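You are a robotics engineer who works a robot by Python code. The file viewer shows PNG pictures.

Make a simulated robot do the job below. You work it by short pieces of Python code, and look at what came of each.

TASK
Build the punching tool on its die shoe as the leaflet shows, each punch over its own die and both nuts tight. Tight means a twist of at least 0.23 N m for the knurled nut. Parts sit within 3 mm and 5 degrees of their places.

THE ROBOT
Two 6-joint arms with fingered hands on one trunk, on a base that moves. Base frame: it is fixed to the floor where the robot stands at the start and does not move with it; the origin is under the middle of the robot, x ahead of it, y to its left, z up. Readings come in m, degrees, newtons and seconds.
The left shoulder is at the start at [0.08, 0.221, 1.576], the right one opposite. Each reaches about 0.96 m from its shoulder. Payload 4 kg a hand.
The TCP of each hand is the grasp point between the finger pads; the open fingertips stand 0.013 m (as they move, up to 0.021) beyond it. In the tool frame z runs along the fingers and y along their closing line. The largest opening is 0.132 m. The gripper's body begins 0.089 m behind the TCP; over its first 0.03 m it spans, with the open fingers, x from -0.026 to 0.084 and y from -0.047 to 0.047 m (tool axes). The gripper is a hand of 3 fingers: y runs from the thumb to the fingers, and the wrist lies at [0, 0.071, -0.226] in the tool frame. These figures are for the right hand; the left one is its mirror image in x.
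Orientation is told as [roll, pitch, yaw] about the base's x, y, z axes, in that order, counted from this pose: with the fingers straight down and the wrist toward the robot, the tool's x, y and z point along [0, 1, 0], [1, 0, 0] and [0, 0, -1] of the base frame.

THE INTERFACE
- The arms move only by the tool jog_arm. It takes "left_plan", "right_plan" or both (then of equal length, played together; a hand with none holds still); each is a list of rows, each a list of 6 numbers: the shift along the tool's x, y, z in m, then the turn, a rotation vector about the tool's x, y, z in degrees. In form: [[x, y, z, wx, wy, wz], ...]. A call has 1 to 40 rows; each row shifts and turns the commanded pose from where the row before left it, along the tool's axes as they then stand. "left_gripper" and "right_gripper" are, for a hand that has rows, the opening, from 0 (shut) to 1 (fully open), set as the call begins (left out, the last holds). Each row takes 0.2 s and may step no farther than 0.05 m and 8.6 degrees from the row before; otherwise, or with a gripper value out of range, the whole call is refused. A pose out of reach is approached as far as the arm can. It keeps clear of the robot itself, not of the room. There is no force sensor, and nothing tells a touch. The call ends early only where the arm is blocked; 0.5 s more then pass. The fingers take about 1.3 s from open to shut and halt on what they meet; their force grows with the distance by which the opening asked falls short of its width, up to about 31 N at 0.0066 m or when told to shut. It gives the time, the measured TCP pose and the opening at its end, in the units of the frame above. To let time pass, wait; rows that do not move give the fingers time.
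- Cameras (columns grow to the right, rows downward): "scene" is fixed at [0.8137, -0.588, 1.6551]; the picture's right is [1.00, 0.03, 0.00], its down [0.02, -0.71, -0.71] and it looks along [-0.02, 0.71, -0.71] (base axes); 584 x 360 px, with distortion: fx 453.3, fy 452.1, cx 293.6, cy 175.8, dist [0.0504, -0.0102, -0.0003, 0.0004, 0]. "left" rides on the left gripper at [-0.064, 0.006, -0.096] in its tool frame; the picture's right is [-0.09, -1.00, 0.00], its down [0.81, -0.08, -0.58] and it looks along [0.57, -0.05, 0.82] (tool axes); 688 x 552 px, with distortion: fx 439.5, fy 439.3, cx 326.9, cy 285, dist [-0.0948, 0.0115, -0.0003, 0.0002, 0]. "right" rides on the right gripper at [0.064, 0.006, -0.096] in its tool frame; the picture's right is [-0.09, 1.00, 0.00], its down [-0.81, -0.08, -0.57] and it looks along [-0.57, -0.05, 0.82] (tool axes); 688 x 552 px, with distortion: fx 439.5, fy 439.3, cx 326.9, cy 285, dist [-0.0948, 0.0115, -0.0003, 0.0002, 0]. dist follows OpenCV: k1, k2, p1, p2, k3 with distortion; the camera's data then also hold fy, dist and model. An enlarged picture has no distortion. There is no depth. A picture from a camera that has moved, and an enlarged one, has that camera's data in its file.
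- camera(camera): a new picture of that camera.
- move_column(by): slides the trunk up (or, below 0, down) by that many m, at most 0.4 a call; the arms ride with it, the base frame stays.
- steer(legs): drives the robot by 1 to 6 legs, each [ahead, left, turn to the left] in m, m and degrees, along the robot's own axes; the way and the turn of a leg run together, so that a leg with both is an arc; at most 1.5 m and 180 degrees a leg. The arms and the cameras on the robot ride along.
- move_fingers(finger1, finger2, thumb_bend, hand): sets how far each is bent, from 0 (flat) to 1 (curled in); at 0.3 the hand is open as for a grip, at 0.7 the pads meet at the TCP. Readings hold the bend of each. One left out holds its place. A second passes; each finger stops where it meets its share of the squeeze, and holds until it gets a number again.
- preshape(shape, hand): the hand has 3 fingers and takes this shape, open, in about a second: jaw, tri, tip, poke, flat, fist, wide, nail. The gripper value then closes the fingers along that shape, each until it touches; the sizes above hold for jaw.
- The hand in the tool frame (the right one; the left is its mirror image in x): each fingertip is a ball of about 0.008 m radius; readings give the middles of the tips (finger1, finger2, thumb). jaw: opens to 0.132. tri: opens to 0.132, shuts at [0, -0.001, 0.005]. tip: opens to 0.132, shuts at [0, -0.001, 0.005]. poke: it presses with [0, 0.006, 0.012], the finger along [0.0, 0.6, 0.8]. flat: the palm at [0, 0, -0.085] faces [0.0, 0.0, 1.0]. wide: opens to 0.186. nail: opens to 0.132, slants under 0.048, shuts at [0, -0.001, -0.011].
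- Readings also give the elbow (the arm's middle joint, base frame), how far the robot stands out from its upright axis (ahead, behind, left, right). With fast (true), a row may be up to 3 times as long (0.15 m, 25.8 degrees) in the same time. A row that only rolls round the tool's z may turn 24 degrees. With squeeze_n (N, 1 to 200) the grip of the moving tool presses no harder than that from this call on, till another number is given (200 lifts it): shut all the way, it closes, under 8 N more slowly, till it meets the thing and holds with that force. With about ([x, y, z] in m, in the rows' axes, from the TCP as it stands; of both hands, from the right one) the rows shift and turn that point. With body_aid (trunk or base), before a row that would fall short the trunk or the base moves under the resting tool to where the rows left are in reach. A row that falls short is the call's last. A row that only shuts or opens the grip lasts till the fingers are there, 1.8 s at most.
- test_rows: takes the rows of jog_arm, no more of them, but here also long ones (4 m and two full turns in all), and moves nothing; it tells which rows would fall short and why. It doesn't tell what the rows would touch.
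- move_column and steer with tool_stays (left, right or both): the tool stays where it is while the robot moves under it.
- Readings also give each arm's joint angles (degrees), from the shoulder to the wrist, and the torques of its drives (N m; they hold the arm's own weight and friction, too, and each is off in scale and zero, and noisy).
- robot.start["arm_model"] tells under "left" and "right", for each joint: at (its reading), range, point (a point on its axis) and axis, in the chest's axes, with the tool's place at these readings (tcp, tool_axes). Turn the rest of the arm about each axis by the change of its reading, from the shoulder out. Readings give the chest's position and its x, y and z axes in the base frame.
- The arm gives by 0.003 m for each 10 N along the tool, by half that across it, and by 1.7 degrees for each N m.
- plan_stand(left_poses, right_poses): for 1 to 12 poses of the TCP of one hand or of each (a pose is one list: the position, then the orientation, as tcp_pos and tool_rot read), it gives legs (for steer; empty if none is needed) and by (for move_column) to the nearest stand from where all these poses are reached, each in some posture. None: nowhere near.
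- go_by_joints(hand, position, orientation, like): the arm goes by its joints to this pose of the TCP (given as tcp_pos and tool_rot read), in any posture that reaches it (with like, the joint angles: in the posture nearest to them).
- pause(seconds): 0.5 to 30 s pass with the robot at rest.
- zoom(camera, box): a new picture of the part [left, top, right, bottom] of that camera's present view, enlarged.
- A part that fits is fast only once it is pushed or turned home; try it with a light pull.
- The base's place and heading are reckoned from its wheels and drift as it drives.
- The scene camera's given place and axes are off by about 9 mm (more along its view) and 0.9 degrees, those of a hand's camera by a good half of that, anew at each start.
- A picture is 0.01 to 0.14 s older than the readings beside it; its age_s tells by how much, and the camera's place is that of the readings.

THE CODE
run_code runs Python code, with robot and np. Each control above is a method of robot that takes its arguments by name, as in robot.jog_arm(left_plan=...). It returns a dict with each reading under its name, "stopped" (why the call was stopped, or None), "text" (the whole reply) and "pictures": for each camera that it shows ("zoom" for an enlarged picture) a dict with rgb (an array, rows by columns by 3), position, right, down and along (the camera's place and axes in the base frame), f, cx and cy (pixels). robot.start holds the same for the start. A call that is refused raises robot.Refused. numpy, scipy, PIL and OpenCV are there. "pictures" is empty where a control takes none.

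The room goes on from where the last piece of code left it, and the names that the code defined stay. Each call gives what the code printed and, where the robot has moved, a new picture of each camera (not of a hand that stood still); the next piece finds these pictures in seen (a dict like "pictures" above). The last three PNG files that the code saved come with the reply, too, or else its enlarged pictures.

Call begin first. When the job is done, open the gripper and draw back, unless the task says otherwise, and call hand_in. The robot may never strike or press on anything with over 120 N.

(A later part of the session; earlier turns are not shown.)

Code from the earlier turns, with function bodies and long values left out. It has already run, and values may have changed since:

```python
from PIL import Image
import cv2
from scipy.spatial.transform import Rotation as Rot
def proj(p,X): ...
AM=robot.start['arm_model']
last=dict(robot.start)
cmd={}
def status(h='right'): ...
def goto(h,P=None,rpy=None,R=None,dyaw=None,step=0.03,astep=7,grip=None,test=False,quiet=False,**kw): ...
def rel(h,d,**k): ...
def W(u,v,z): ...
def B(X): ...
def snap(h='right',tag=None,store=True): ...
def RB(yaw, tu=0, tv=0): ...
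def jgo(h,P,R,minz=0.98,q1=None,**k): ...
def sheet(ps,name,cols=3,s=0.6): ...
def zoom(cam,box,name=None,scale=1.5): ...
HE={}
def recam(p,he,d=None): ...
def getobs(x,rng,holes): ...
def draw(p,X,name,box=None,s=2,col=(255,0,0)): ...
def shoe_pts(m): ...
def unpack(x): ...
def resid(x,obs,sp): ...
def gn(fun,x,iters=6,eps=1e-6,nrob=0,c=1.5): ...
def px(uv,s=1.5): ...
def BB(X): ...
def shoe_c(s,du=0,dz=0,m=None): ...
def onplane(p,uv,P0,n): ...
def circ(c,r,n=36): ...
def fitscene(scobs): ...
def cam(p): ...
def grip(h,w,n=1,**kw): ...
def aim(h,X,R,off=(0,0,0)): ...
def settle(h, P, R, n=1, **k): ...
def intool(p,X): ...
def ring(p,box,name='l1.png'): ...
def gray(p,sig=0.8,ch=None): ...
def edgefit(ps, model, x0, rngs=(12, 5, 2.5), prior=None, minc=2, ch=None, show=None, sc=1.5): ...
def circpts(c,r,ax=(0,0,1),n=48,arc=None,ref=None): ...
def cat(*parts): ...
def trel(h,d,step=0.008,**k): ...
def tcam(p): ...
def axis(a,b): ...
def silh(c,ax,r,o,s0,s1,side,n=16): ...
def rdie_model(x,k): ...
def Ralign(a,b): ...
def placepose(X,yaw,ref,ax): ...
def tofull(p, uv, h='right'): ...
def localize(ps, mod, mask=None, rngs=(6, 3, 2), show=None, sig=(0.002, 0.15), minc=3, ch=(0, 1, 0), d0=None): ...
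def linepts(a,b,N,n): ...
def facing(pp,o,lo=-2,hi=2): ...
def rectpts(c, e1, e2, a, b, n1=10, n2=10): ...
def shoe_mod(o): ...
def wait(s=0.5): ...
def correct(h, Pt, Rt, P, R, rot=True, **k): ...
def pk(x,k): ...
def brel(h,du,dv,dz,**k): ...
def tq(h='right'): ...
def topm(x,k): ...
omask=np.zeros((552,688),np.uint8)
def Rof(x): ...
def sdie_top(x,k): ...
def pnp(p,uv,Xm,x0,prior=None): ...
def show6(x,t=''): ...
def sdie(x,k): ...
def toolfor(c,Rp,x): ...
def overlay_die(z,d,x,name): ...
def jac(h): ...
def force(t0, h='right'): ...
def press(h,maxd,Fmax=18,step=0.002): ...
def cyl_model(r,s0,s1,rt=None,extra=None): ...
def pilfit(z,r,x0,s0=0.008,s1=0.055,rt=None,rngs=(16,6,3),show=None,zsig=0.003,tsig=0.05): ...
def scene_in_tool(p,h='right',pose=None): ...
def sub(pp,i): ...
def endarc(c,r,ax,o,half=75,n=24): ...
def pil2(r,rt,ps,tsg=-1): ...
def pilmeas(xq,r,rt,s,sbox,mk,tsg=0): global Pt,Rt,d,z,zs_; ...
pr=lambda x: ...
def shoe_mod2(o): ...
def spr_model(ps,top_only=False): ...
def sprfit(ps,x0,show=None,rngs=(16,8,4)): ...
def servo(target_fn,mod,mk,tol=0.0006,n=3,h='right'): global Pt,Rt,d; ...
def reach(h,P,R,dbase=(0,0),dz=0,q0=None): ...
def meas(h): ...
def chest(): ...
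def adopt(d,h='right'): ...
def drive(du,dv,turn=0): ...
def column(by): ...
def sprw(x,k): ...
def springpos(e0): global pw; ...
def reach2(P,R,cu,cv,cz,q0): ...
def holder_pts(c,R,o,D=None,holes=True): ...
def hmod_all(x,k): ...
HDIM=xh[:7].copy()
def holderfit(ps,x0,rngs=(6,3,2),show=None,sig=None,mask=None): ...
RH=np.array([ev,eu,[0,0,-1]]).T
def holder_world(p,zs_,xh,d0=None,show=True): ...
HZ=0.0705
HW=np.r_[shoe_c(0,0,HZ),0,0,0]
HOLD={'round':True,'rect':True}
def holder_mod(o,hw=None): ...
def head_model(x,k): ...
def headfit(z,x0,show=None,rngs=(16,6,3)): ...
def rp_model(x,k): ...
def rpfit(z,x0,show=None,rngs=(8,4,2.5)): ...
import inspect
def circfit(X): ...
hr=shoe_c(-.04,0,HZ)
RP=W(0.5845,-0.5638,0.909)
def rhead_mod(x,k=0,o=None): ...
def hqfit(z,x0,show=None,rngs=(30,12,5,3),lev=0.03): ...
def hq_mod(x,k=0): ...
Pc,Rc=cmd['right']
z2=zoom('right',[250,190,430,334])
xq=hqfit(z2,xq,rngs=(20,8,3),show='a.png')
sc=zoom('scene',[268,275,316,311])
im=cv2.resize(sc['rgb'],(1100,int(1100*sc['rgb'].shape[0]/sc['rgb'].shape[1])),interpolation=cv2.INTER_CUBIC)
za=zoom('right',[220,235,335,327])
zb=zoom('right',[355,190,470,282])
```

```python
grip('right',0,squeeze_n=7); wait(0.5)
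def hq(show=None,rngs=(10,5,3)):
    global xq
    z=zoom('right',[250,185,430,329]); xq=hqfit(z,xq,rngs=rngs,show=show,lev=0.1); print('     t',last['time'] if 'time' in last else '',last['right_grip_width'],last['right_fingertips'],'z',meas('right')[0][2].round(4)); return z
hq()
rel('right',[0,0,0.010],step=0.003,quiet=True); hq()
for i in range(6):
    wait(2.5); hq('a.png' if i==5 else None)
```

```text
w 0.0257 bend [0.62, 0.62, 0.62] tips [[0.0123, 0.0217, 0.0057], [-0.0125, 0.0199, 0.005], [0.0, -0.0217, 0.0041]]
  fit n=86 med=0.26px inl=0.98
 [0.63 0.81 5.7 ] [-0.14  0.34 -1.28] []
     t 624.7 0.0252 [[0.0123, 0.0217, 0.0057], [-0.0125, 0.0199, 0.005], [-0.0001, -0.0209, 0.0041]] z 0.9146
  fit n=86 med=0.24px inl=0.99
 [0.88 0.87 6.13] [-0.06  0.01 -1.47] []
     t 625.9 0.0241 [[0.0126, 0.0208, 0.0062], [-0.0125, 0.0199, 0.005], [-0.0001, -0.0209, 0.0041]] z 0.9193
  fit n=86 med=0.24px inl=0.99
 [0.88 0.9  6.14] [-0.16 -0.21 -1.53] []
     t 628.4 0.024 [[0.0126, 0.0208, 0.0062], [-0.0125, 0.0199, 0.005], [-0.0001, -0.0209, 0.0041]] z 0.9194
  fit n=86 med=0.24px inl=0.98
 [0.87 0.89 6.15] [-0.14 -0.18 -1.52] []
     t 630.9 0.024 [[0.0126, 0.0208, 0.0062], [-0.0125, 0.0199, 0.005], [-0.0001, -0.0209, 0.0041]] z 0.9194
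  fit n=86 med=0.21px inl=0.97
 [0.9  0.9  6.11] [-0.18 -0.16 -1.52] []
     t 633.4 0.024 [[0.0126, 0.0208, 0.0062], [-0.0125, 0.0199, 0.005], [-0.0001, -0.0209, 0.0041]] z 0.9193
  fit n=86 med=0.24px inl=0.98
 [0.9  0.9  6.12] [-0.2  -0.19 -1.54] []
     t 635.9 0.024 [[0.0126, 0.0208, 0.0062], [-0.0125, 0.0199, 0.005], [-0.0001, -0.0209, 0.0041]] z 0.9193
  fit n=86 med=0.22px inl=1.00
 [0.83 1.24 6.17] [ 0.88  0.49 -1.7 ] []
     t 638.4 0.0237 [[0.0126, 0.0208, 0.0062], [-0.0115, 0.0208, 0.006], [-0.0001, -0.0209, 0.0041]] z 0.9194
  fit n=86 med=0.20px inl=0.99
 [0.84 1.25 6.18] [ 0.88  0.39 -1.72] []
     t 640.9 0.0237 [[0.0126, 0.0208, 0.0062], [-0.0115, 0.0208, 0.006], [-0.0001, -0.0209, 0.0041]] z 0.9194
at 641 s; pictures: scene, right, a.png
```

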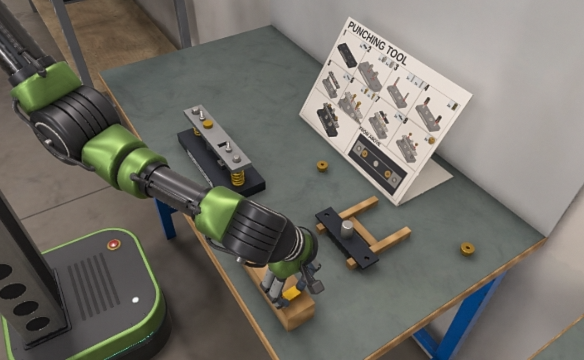

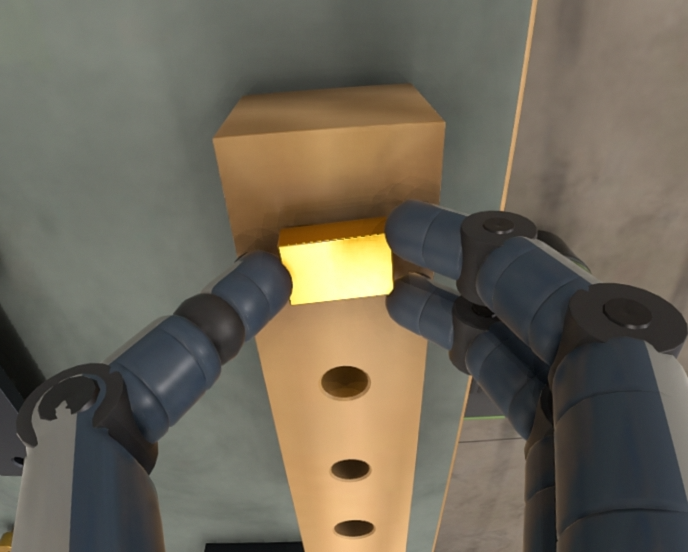

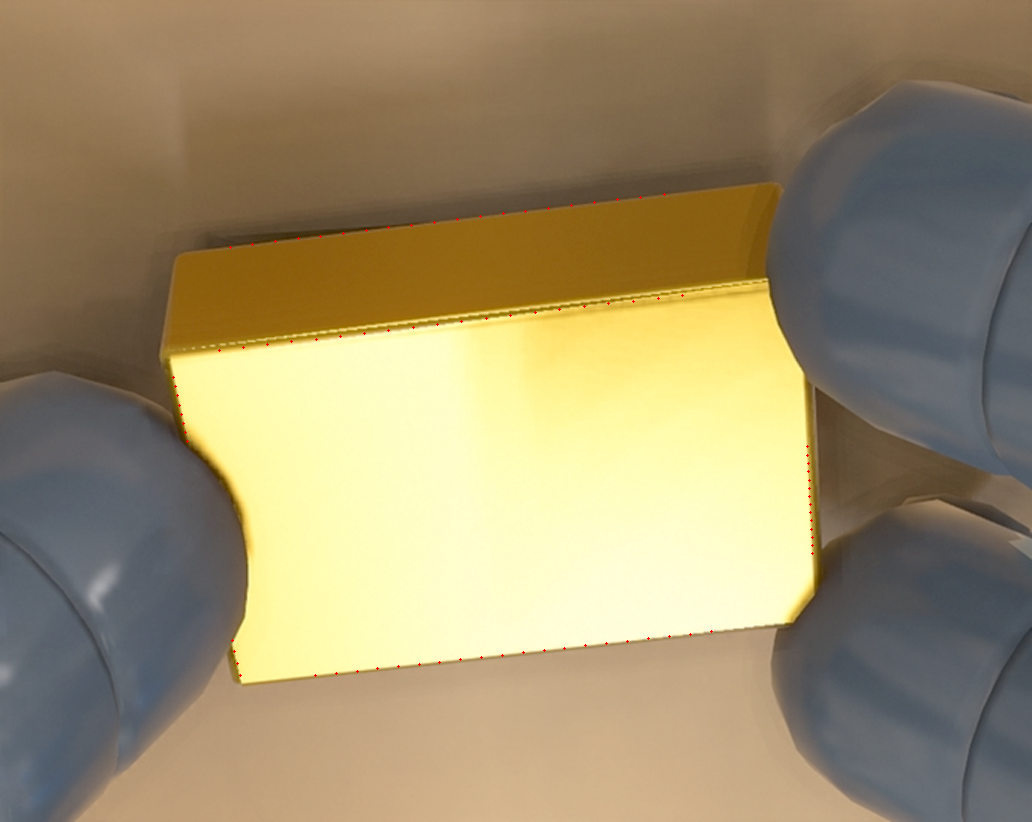

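```python
Pc,Rc=cmd['right']
goto('right',Pc,R=Rc@Rot.from_rotvec([0,0,np.radians(2.8)]).as_matrix(),quiet=True)
ims=[]
for i in range(7):
    rel('right',[0,0,0.003],quiet=True); z=hq(); ims.append(zoom('right',[250,160,430,304])['rgb'])
    if xq[2]>0.0070 or abs(np.degrees(xq[3:5])).max()>3: break
sheet(ims[-4:],'a.png',cols=2,s=0.9)
```

```text
fit n=85 med=0.25px inl=0.99
 [1.01 0.86 5.65] [ 0.19  0.18 -2.09] []
     t 642.3 0.0259 [[0.0111, 0.0206, 0.0048], [-0.012, 0.0207, 0.0054], [-0.0001, -0.0209, 0.0041]] z 0.9225
  fit n=85 med=0.23px inl=1.00
 [1.04 0.86 5.66] [-0.01  0.31 -2.34] []
     t 642.8 0.0259 [[0.0111, 0.0206, 0.0048], [-0.012, 0.0207, 0.0054], [-0.0001, -0.0209, 0.0041]] z 0.926
  fit n=85 med=0.25px inl=1.00
 [1.02 0.86 5.7 ] [ 0.07 -1.27 -2.26] []
     t 643.5 0.0259 [[0.0111, 0.0206, 0.0048], [-0.012, 0.0207, 0.0054], [-0.0001, -0.0209, 0.0041]] z 0.9276
  fit n=85 med=0.26px inl=0.96
 [1.01 0.85 5.74] [-0.07 -0.85 -2.36] []
     t 644.1 0.0259 [[0.0111, 0.0206, 0.0048], [-0.012, 0.0207, 0.0054], [-0.0001, -0.0209, 0.0041]] z 0.9314
  fit n=85 med=0.24px inl=1.00
 [1.06 0.86 5.73] [ 0.04 -0.71 -2.44] []
     t 644.8 0.0259 [[0.0111, 0.0206, 0.0048], [-0.012, 0.0207, 0.0054], [-0.0001, -0.0209, 0.0041]] z 0.9341
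  fit n=85 med=0.23px inl=0.98
 [1.1  0.87 5.71] [ 0.05 -0.8  -2.5 ] []
     t 645.4 0.0259 [[0.0111, 0.0206, 0.0048], [-0.012, 0.0207, 0.0054], [-0.0001, -0.0209, 0.0041]] z 0.9373
  fit n=85 med=0.21px inl=0.99
 [1.22 0.89 5.62] [ 0.12  0.32 -2.68] []
     t 646.0 0.0259 [[0.0111, 0.0206, 0.0048], [-0.012, 0.0207, 0.0054], [-0.0001, -0.0209, 0.0041]] z 0.9405
at 646 s; pictures: scene, right, a.png
```

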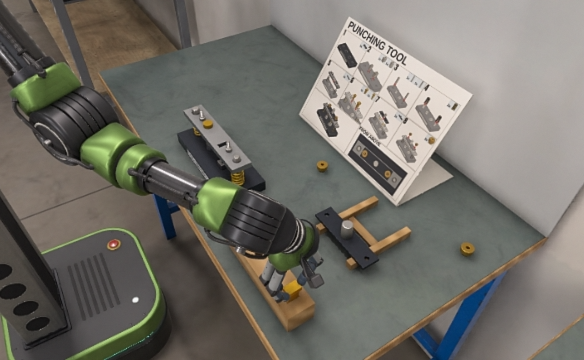

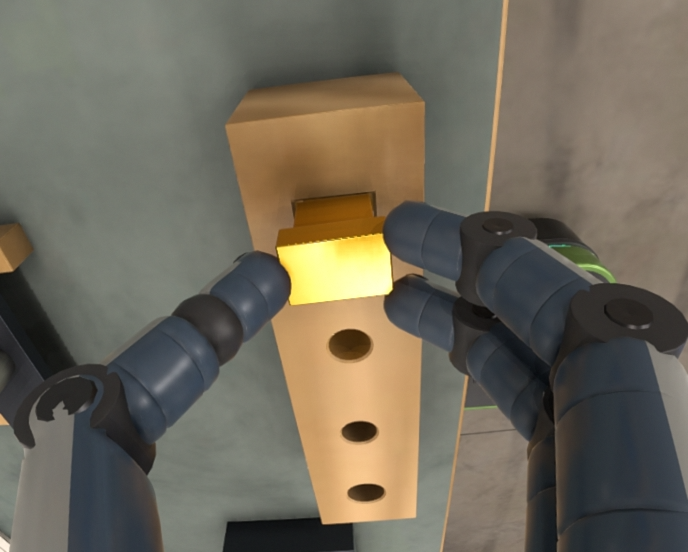

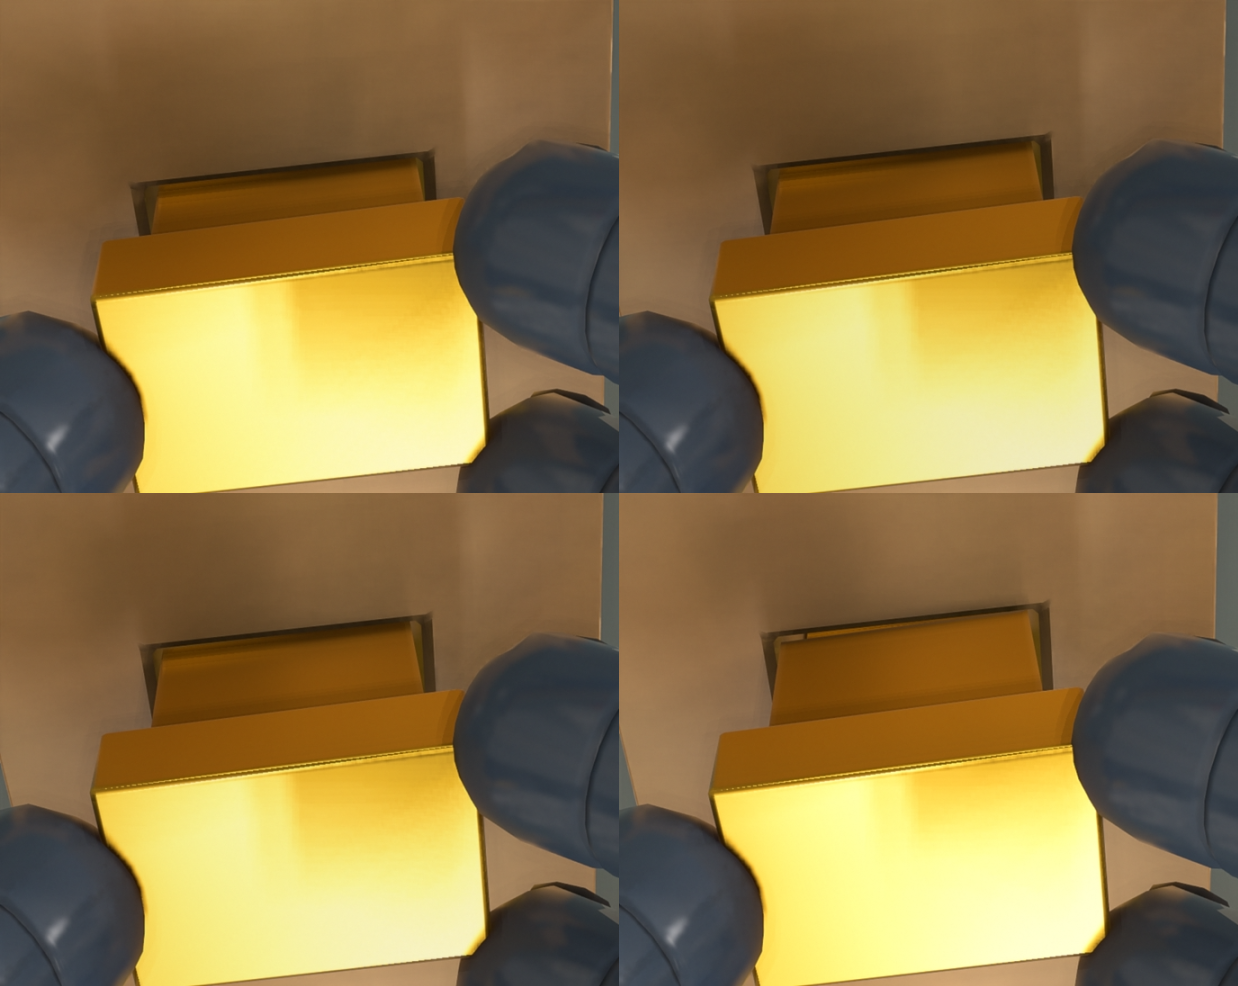

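```python
Pc,Rc=cmd['right']
goto('right',Pc+[0,0,-0.001],R=Rc@Rot.from_rotvec([0,0,np.radians(1.0)]).as_matrix(),quiet=True)
press('right',0.024,Fmax=4,step=0.004); hq()
grip('right',0.040,n=4); rel('right',[0,0,0.06],step=0.015,quiet=True); status()
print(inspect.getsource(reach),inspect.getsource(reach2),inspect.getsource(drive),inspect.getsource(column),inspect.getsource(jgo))
```

```text
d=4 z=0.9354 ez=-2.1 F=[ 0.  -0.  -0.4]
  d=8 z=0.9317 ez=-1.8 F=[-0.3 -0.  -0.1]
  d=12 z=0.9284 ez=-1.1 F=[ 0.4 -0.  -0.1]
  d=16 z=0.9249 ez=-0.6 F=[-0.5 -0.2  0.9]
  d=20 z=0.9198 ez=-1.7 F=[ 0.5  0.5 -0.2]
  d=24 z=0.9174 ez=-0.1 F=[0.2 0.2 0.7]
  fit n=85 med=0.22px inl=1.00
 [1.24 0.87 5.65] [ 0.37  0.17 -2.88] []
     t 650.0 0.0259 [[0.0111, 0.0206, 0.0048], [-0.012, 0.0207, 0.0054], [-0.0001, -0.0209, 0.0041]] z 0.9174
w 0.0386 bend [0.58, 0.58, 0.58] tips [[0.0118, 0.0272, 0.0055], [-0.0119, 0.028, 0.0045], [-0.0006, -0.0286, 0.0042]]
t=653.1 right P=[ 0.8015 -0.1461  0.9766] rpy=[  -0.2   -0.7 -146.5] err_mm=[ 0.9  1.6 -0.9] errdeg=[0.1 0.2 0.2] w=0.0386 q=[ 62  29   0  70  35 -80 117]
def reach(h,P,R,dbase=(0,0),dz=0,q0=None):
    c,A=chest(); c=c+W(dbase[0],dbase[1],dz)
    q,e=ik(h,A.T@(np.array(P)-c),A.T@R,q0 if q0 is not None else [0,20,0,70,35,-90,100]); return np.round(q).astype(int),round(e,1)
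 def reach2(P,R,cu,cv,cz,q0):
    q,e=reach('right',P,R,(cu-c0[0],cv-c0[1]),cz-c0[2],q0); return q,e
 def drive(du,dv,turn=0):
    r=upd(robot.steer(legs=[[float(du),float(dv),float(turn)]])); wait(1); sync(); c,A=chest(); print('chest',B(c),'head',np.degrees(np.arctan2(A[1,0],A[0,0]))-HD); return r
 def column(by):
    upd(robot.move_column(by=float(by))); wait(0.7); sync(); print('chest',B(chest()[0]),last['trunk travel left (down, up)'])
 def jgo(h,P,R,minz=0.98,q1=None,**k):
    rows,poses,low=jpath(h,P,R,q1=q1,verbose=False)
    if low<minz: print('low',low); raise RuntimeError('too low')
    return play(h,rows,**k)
at 653 s; pictures: scene, right, 1275_zoom.png
```

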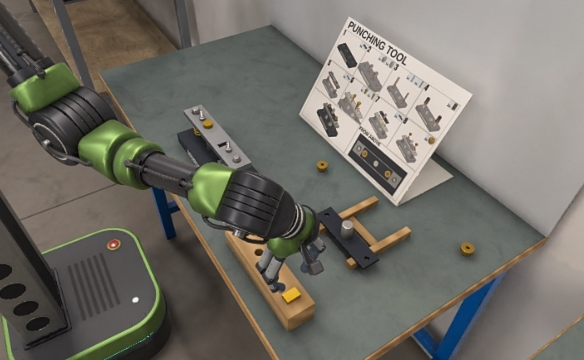

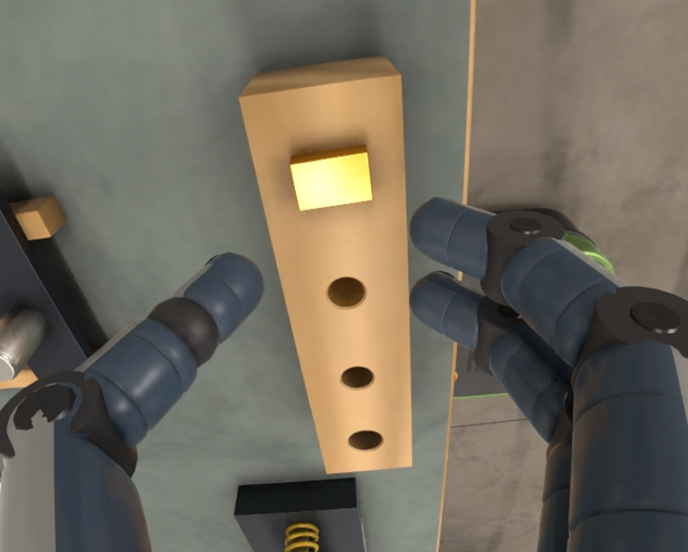

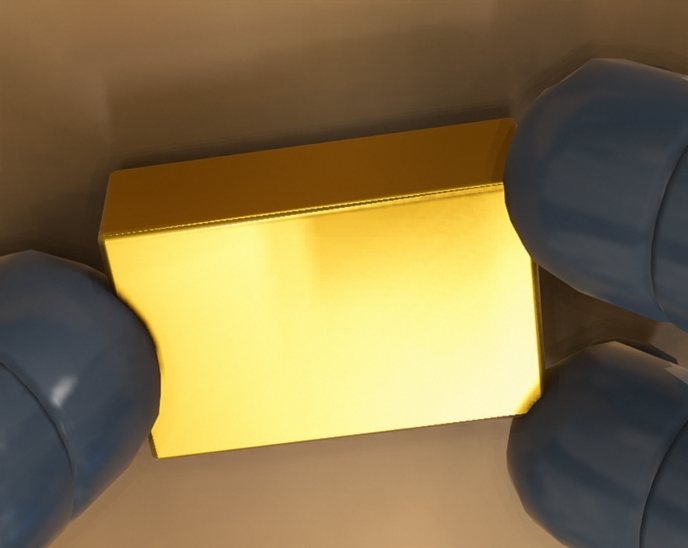

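```python
c0=B(chest()[0]); print(c0, robot.start['arm_model']['right'])
rng_=np.array([j['range'] for j in robot.start['arm_model']['right']['joints']]) if 'joints' in robot.start['arm_model']['right'] else None
print(rng_)
```

```text
[0.1837 0.1507 1.4993] {'at': [-4.88, 43.98, 0.0, 32.16, 3.48, -115.88, 5.27], 'range': [[-107.0, 107.0], [-66.0, 124.0], [0.0, 0.0], [2.0, 147.0], [-164.0, 164.0], [-115.0, 115.0], [-172.0, 172.0]], 'point': [[0.0746, -0.2228, 0.1037], [0.075, -0.2226, 0.0001], [0.1531, -0.2159, -0.0806], [0.3624, -0.1979, -0.2424], [0.4594, -0.1895, -0.3052], [0.6846, -0.1702, -0.3601], [0.6398, -0.1702, -0.414]], 'axis': [[0.0032, 0.0012, -1.0], [0.0852, -0.9964, -0.0009], [0.0, 0.0, 0.0], [0.0852, -0.9964, -0.0009], [0.9681, 0.0829, -0.2364], [0.0707, -0.9957, -0.0599], [-0.6389, 0.0009, -0.7693]], 'slides': [False, False, False, False, False, False, False], 'tcp': [0.615, -0.17, -0.5861], 'tool_axes': [[0.0, 1.0, 0.0012], [1.0, 0.0, 0.0051], [0.0051, 0.0012, -1.0]]}
None
at 653 s; pictures: none, as the robot has not moved
```

```python
LIM=np.array(AM['right']['range'],float)
def marg(q):
    m=np.minimum(q-LIM[:,0],LIM[:,1]-q); return int(m[[0,1,3,4,5,6]].min())
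def bestq(P,R,cu,cv,cz,seeds=([20,0,0,110,30,-80,100],[40,20,0,60,40,-90,40],[0,0,0,110,30,-100,60])):
    out=[]
    for s in seeds:
        q,e=reach2(P,R,cu,cv,cz,s)
        if e<1 and q[4]>-5: return q,marg(q)
    return q,-99
PL=W(0.773,-0.486,0.895); hc0=shoe_c(0,0,HZ)
T_=[(np.r_[RP[:2],0.913],-88.5),(np.r_[RP[:2],1.03],-88.5),(np.r_[hr[:2],1.03],-88.3),(np.r_[hr[:2],0.965],-88.3)]
import time; t0=time.time()
for cu,cv in [(0.185,0.15),(0.185,0.0),(0.1,0.0),(0.185,-0.12),(0.1,-0.12),(0.03,-0.12),(0.1,-0.24),(0.03,-0.24)]:
    for cz in (1.50,1.57):
        r=[bestq(P,RB(y),cu,cv,cz) for P,y in T_]
        print(cu,cv,cz,[x[1] for x in r],r[0][0],r[3][0])
print(time.time()-t0)
```

```text
0.185 0.15 1.5 [-99, -99, -99, -99] [ 59  55   0  12  18 -99  27] [  21    5    0  100   41 -115   83]
0.185 0.15 1.57 [-99, 9, -99, 7] [ 59  50   0  12  18 -89  24] [  21    6    0   89   38 -108   75]
0.185 0.0 1.5 [-99, -99, 3, 11] [  50   22    0   67   27 -115   46] [   0    2    0  105   41 -104   99]
0.185 0.0 1.57 [6, -99, 11, 19] [  51   27    0   51   24 -109   39] [  0   1   0  94  40 -96  92]
0.1 0.0 1.5 [3, -99, 6, 13] [  44   35    0   48   28 -112   48] [   0   15    0   88   41 -102   97]
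0.1 0.0 1.57 [-99, -99, 14, 22] [ 44  48   0  12  26 -90  37] [  0  15   0  77  40 -93  90]
0.185 -0.12 1.5 [-99, -99, 13, 21] [  40    6    0   90   33 -115   59] [-17   5   0 102  38 -94 112]
0.185 -0.12 1.57 [3, -99, 22, 31] [  41   10    0   75   30 -112   51] [-17   4   0  91  39 -84 105]
0.1 -0.12 1.5 [0, -99, 15, 23] [  35   20    0   73   35 -115   62] [-14  17   0  85  39 -92 107]
0.1 -0.12 1.57 [11, -99, 23, 32] [  35   22    0   58   32 -104   54] [-14  17   0  74  39 -83 100]
0.03 -0.12 1.5 [8, -99, 19, 27] [  30   31    0   55   34 -107   62] [-13  29   0  68  39 -88 102]
0.03 -0.12 1.57 [22, 1, 27, 36] [ 30  37   0  32  33 -93  52] [-13  30   0  54  40 -79  94]
0.1 -0.24 1.5 [5, -99, 25, 33] [  22   10    0   86   39 -110   75] [-27  24   0  75  36 -82 115]
0.1 -0.24 1.57 [14, -99, 34, 43] [  22   11    0   73   37 -101   68] [-27  25   0  63  38 -72 108]
0.03 -0.24 1.5 [10, -99, 29, 37] [  19   21    0   71   38 -105   75] [-24  36   0  56  38 -78 108]
0.03 -0.24 1.57 [20, 4, 38, 34] [ 19  24   0  55  37 -95  67] [-24  40   0  36  41 -66  98]
3.5773117542266846
at 653 s; pictures: none, as the robot has not moved
```

```python
column(0.07)
goto('right',W(0.60,-0.28,1.06),R=RB(-150),quiet=True); status()
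drive(-0.135,0); drive(0,-0.30); status()
print(B(meas('right')[0]),B(meas('left')[0]))
```

```text
chest [0.184  0.1503 1.5694] [-0.822, 0.018]
t=658.1 right P=[0.6546 0.0994 1.0589] rpy=[   0.2    0.2 -116.7] err_mm=[-0.3  1.7 -1.1] errdeg=[ 0.1 -0.3 -0.1] w=0.0386 q=[ 41   0   0 112  38 -95 118]
chest [0.0476 0.1562 1.5679] head -0.6826139088260277
chest [ 0.0432 -0.1479  1.5699] head -0.8478475589370191
t=664.2 right P=[ 0.7047 -0.2322  1.0589] rpy=[   0.3    0.2 -116.9] err_mm=[0. 0. 0.] errdeg=[0. 0. 0.] w=0.0386 q=[ 41   0   0 112  38 -95 118]
[ 0.4595 -0.5826  1.0589] [0.4596 0.4445 1.0752]
at 664 s; pictures: scene, right, left
```

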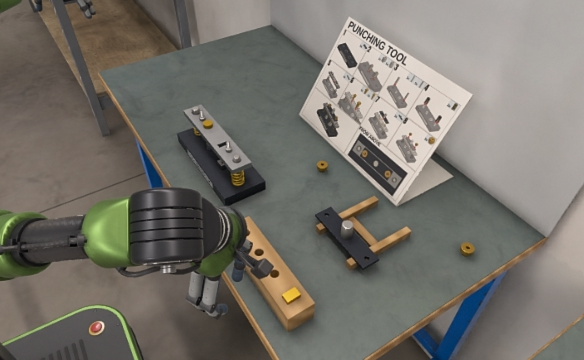

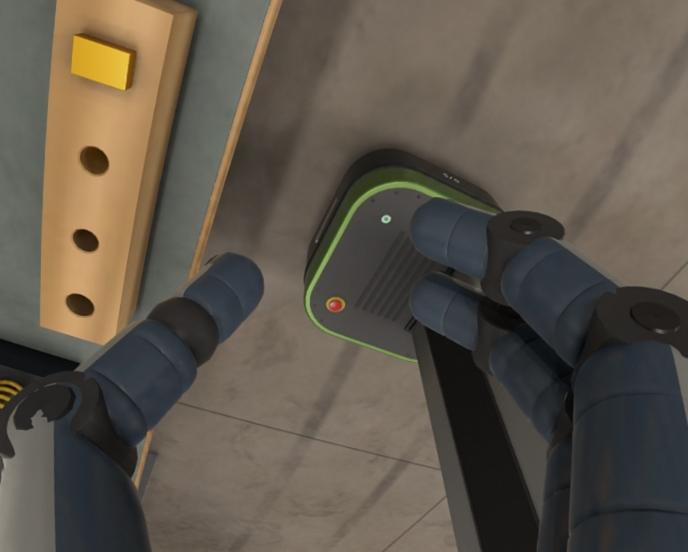

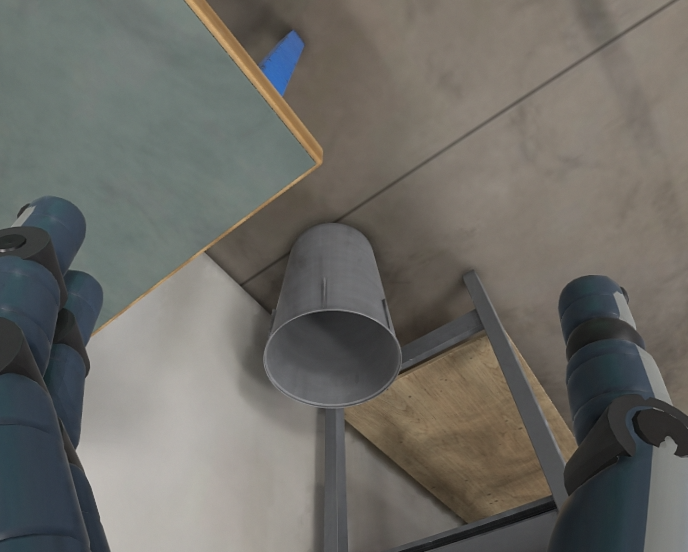

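```python
goto('right',W(0.60,-0.30,1.04),R=RB(-115),quiet=True)
goto('right',np.r_[hr[:2],1.02],R=RB(-88.3),grip=0.04/0.132); wait(0.6)
ph=snap(); Pt,Rt,d=localize([ph],holder_mod,omask,rngs=(16,8,4,2),sig=(0.006,0.8),show=['a.png'])
zh=zoom('right',[290,130,470,274],'b.png',1.5)
```

```text
t=668.7 right P=[0.6256 0.2254 1.0221] rpy=[  0.    0.1 -54.9] err_mm=[ 0.7 -0.3  2.1] errdeg=[ 0.1  0.1 -0. ] w=0.0389 q=[-16  27   0  69  39 -86 104]
  loc n=99 med=0.49 inl=0.95 d_mm=[ 2.3   3.72 -0.05] deg=[ 0.04  1.64 -0.98] sd=[0.37 0.29 0.3 ]
at 669 s; pictures: scene, right, a.png, b.png
```

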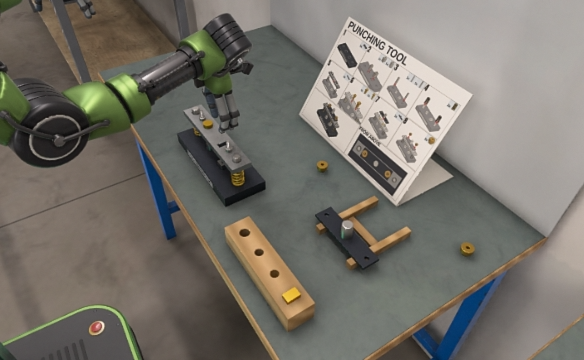

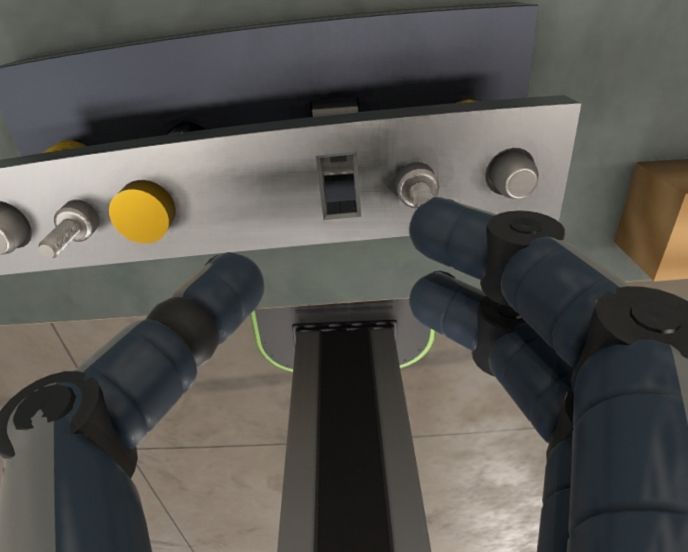

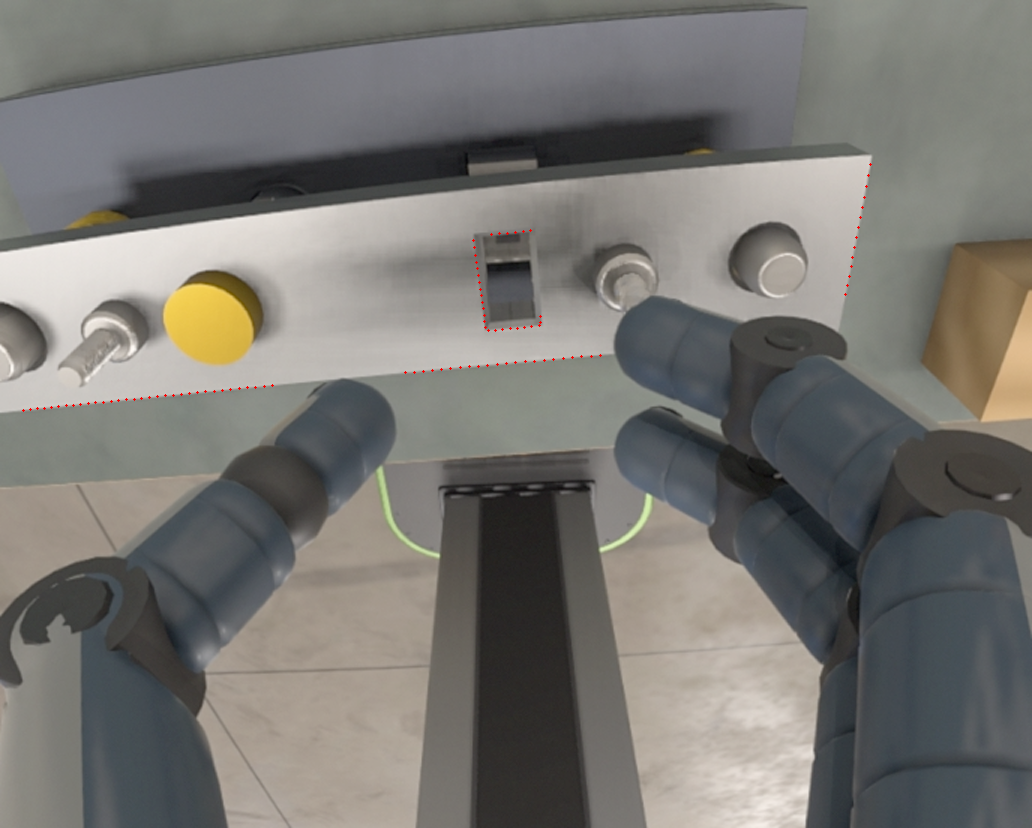

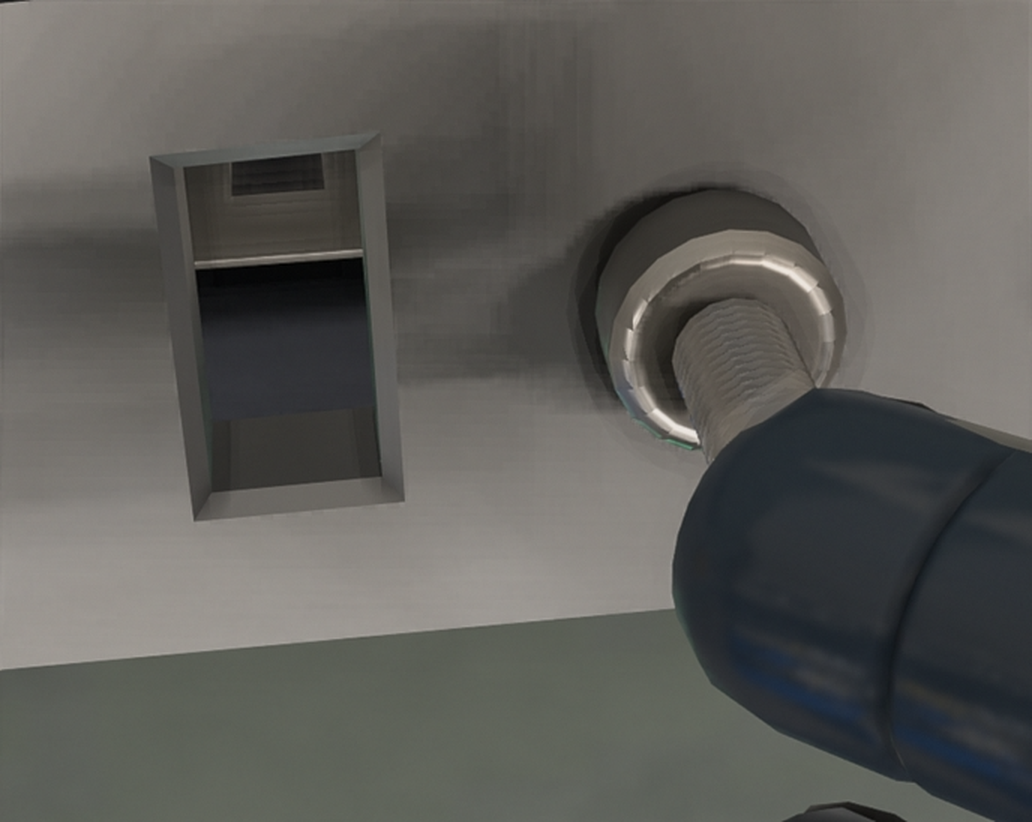

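```python
zs=zoom('right',[20,180,135,272],'b.png',1.5)
def holder_mod2(o):
    R=Rof(HW)@RH; e1,e2,e3=R.T; c=HW[:3]; D=HDIM
    parts=[rectpts(c,e1,e2,D[0],D[1],90,18)+(-1,)]
    if HOLD['rect']: parts.append(rectpts(c-e1*.04,e1,e2,D[5],D[6],8,14)+(1,))
    return cat(*parts)
Pt,Rt,d=localize([ph],holder_mod2,omask,rngs=(4,2),sig=(0.006,0.8),show=['a.png'],d0=d)
print(B(d[:3])*1000,B(np.degrees(d[3:])))
```

```text
loc n=178 med=0.50 inl=0.99 d_mm=[-0.72  3.29 -1.4 ] deg=[-0.04  0.04 -0.4 ] sd=[0.11 0.17 0.14]
[ 1.2139  3.1375 -1.4036] [-0.0075  0.0535 -0.3997]
at 669 s; pictures: b.png, a.png
```

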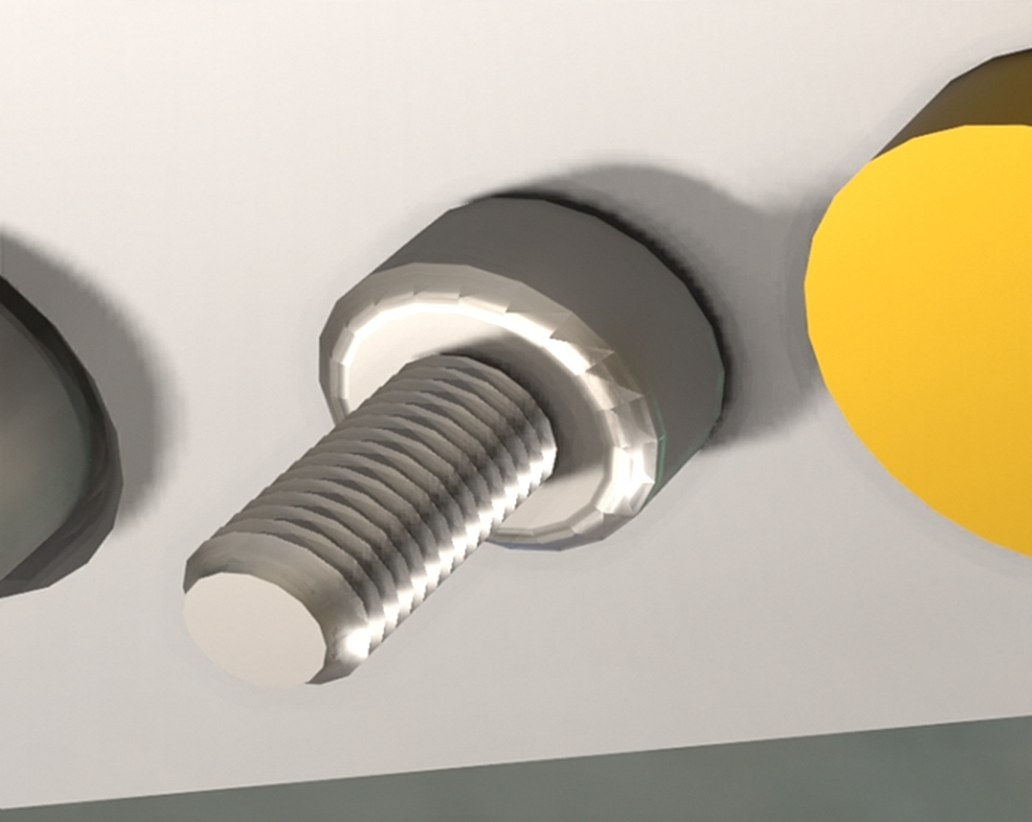

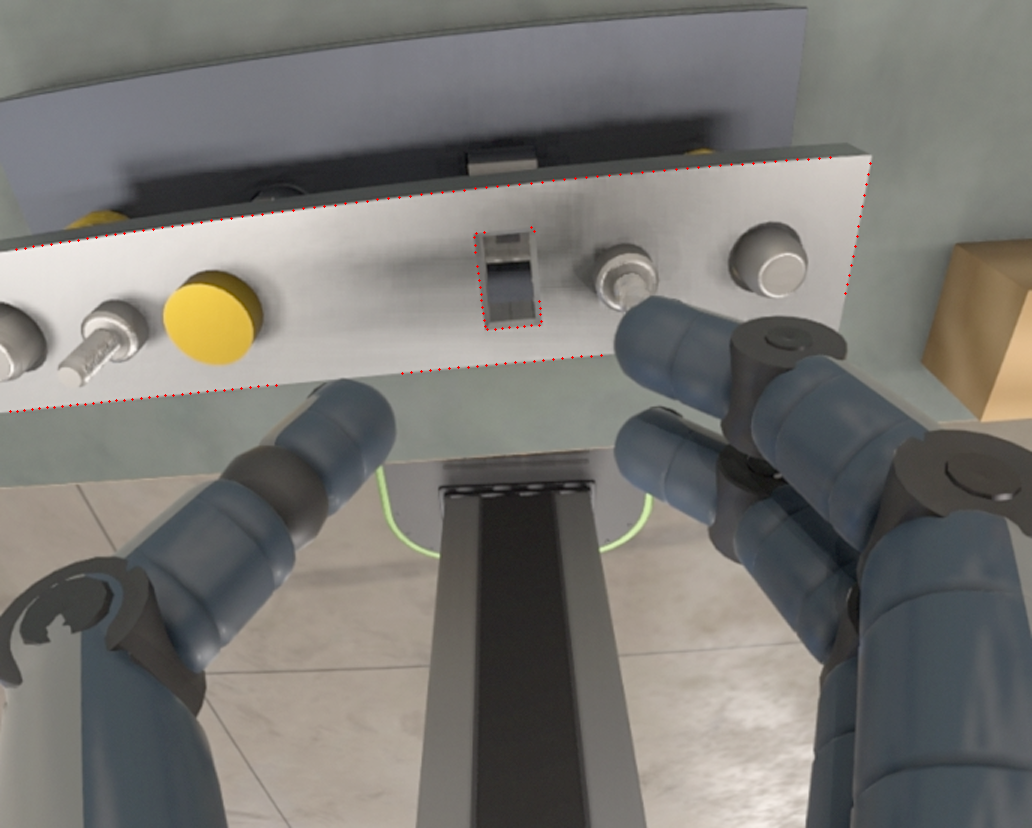

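```python
dH=d.copy()
cz_=recam(zs,HE['right'],d)
S1=shoe_c(.07,0,HZ)
for h_ in (0.028,0.030,0.032,0.034,0.036): print(h_,proj(cz_,np.array([S1+[0,0,h_]]))*1.5)
print('base',proj(cz_,np.array([S1]))*1.5, proj(cz_,np.array([S1+[0,0,0.010]]))*1.5)
X=np.vstack([circpts(S1,0.008)[0],circpts(S1+[0,0,.009],0.008)[0],circpts(S1+[0,0,.010],0.004)[0],circpts(S1+[0,0,.031],0.004)[0],circpts(S1+[0,0,.032],0.003)[0]])
draw(cz_,X,'a.png',s=1.5);
```

```text
0.028 [[270.3348 604.771 ]]
0.03 [[245.9844 627.6187]]
0.032 [[221.1223 650.9465]]
0.034 [[195.7322 674.7697]]
0.036 [[169.7972 699.1042]]
base [[565.2465 328.0587]] [[468.8486 418.5078]]
at 669 s; pictures: a.png
```

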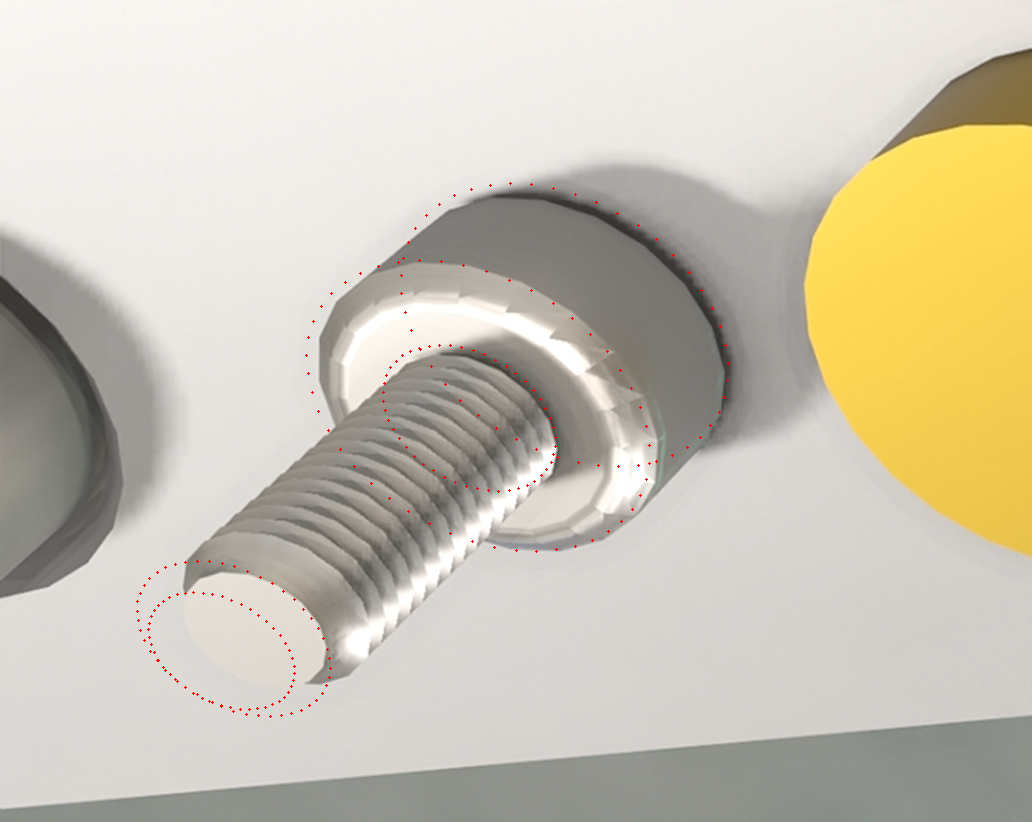

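```python
RP=W(0.587,-0.566,0.910)
goto('right',W(0.59,-0.32,1.01),quiet=True)
goto('right',np.r_[RP[:2],0.97],R=RB(-88.5),grip=0.032/0.132,quiet=True)
goto('right',np.r_[RP[:2],0.935],step=0.015); wait(0.6)
z2=zoom('right',[245,150,425,294],'a.png',1.5); status(); print(last['right_fingertips'])
```

```text
t=675.3 right P=[ 0.803  -0.1467  0.9355] rpy=[  0.    0.2 -55.2] err_mm=[1.1 1.3 0.5] errdeg=[ 0.2  0.1 -0.1] w=0.0318 q=[  28   27    0   54   35 -102   60]
t=675.9 right P=[ 0.8029 -0.1468  0.9354] rpy=[  0.    0.2 -55.2] err_mm=[1.  1.2 0.4] errdeg=[ 0.2  0.1 -0.1] w=0.0318 q=[  29   27    0   54   35 -102   60]
[[0.0121, 0.023, 0.0057], [-0.0127, 0.0242, 0.0066], [-0.0001, -0.0248, 0.0041]]
at 676 s; pictures: scene, right, a.png
```

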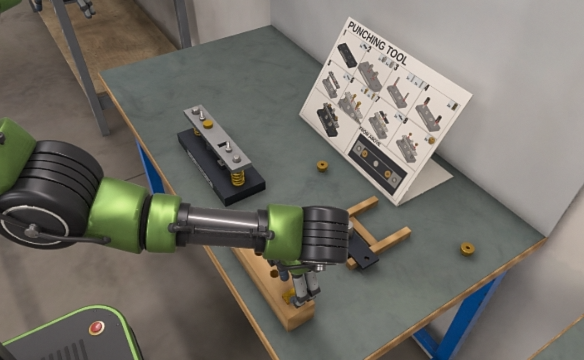

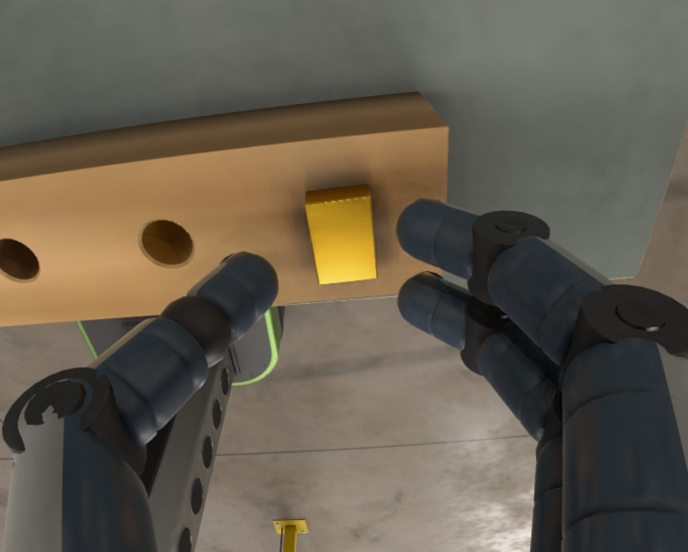

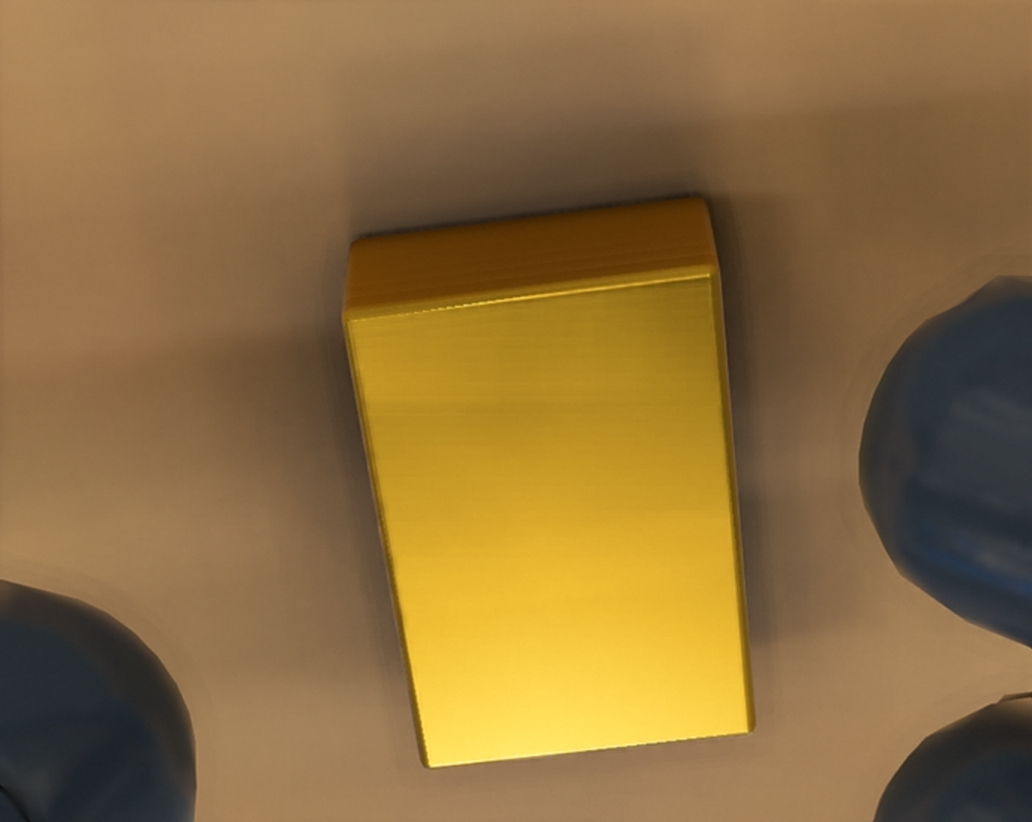

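```python
HM2=np.array([(.015,-.010,0),(.015,.010,0),(-.015,.010,0),(-.015,-.010,0),(.015,-.010,.01),(.015,.010,.01)])
uv=np.array([(341,319),(721,270),(757,732),(424,771),(350,240),(707,195)])/1.5
xq=pnp(tcam(z2),uv,HM2,[0,0,0.025,0,0,0],prior=lambda x:x[3:5]/0.005); show6(xq)
def hq_mod(x,k=0):
    R=Rof(x); e1,e2,e3=R.T; c=x[:3]
    a=0.01485; b=0.00985
    parts=[linepts(c-e1*a-e2*b*.6,c-e1*a+e2*b*.6,-e1,20)+(-1,),linepts(c+e1*a-e2*b*.9,c+e1*a+e2*b*.6,e1,20)+(-1,),
           linepts(c+e1*.015+e3*.0097-e2*b*.9,c+e1*.015+e3*.0097+e2*b*.6,e1,20)+(-1,),
           linepts(c+e1*a*.95-e2*b,c+e1*a*.4-e2*b,-e2,10)+(-1,),linepts(c-e1*a*.65-e2*b,c-e1*a*.95-e2*b,-e2,6)+(-1,),linepts(c+e1*a*.2+e2*b,c-e1*a*.45+e2*b,e2,14)+(-1,)]
    return cat(*parts)
xq=hqfit(z2,xq,rngs=(5,3),lev=0.005)
P,R=meas('right'); print(B(P+R@xq[:3]))
Pc,Rc=cmd['right']
goto('right',Pc+Rc@np.array([xq[0],xq[1]-0.0005,xq[2]-0.0105]),R=Rc@Rot.from_rotvec([np.radians(-1.5),0,xq[5]]).as_matrix(),step=0.006); wait(0.5)
xq=np.array([0,0.0005,0.0105,0.02,0,0]); z2=hq('a.png',rngs=(25,10,4,3))
```

```text
pnp rms 0.93
 [-2.65  3.02 26.89] [ 0.05  0.42 -2.07] []
  fit n=79 med=0.34px inl=0.94
 [-2.61  2.86 26.98] [-0.43  0.41 -2.93] []
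[ 0.586  -0.5683  0.9084]
t=677.2 right P=[ 0.8015 -0.1494  0.9183] rpy=[  0.2  -1.2 -52.2] err_mm=[ 0.4  2.1 -0.2] errdeg=[ 0.4 -0.  -0.1] w=0.0318 q=[  28   28    0   50   32 -100   56]
  fit n=83 med=0.33px inl=0.92
 [-0.19  0.11  9.9 ] [3.65 0.35 2.28] []
     t 677.7 0.0318 [[0.0121, 0.023, 0.0057], [-0.0127, 0.0242, 0.0066], [-0.0001, -0.0248, 0.0041]] z 0.9182
at 678 s; pictures: scene, right, a.png
```

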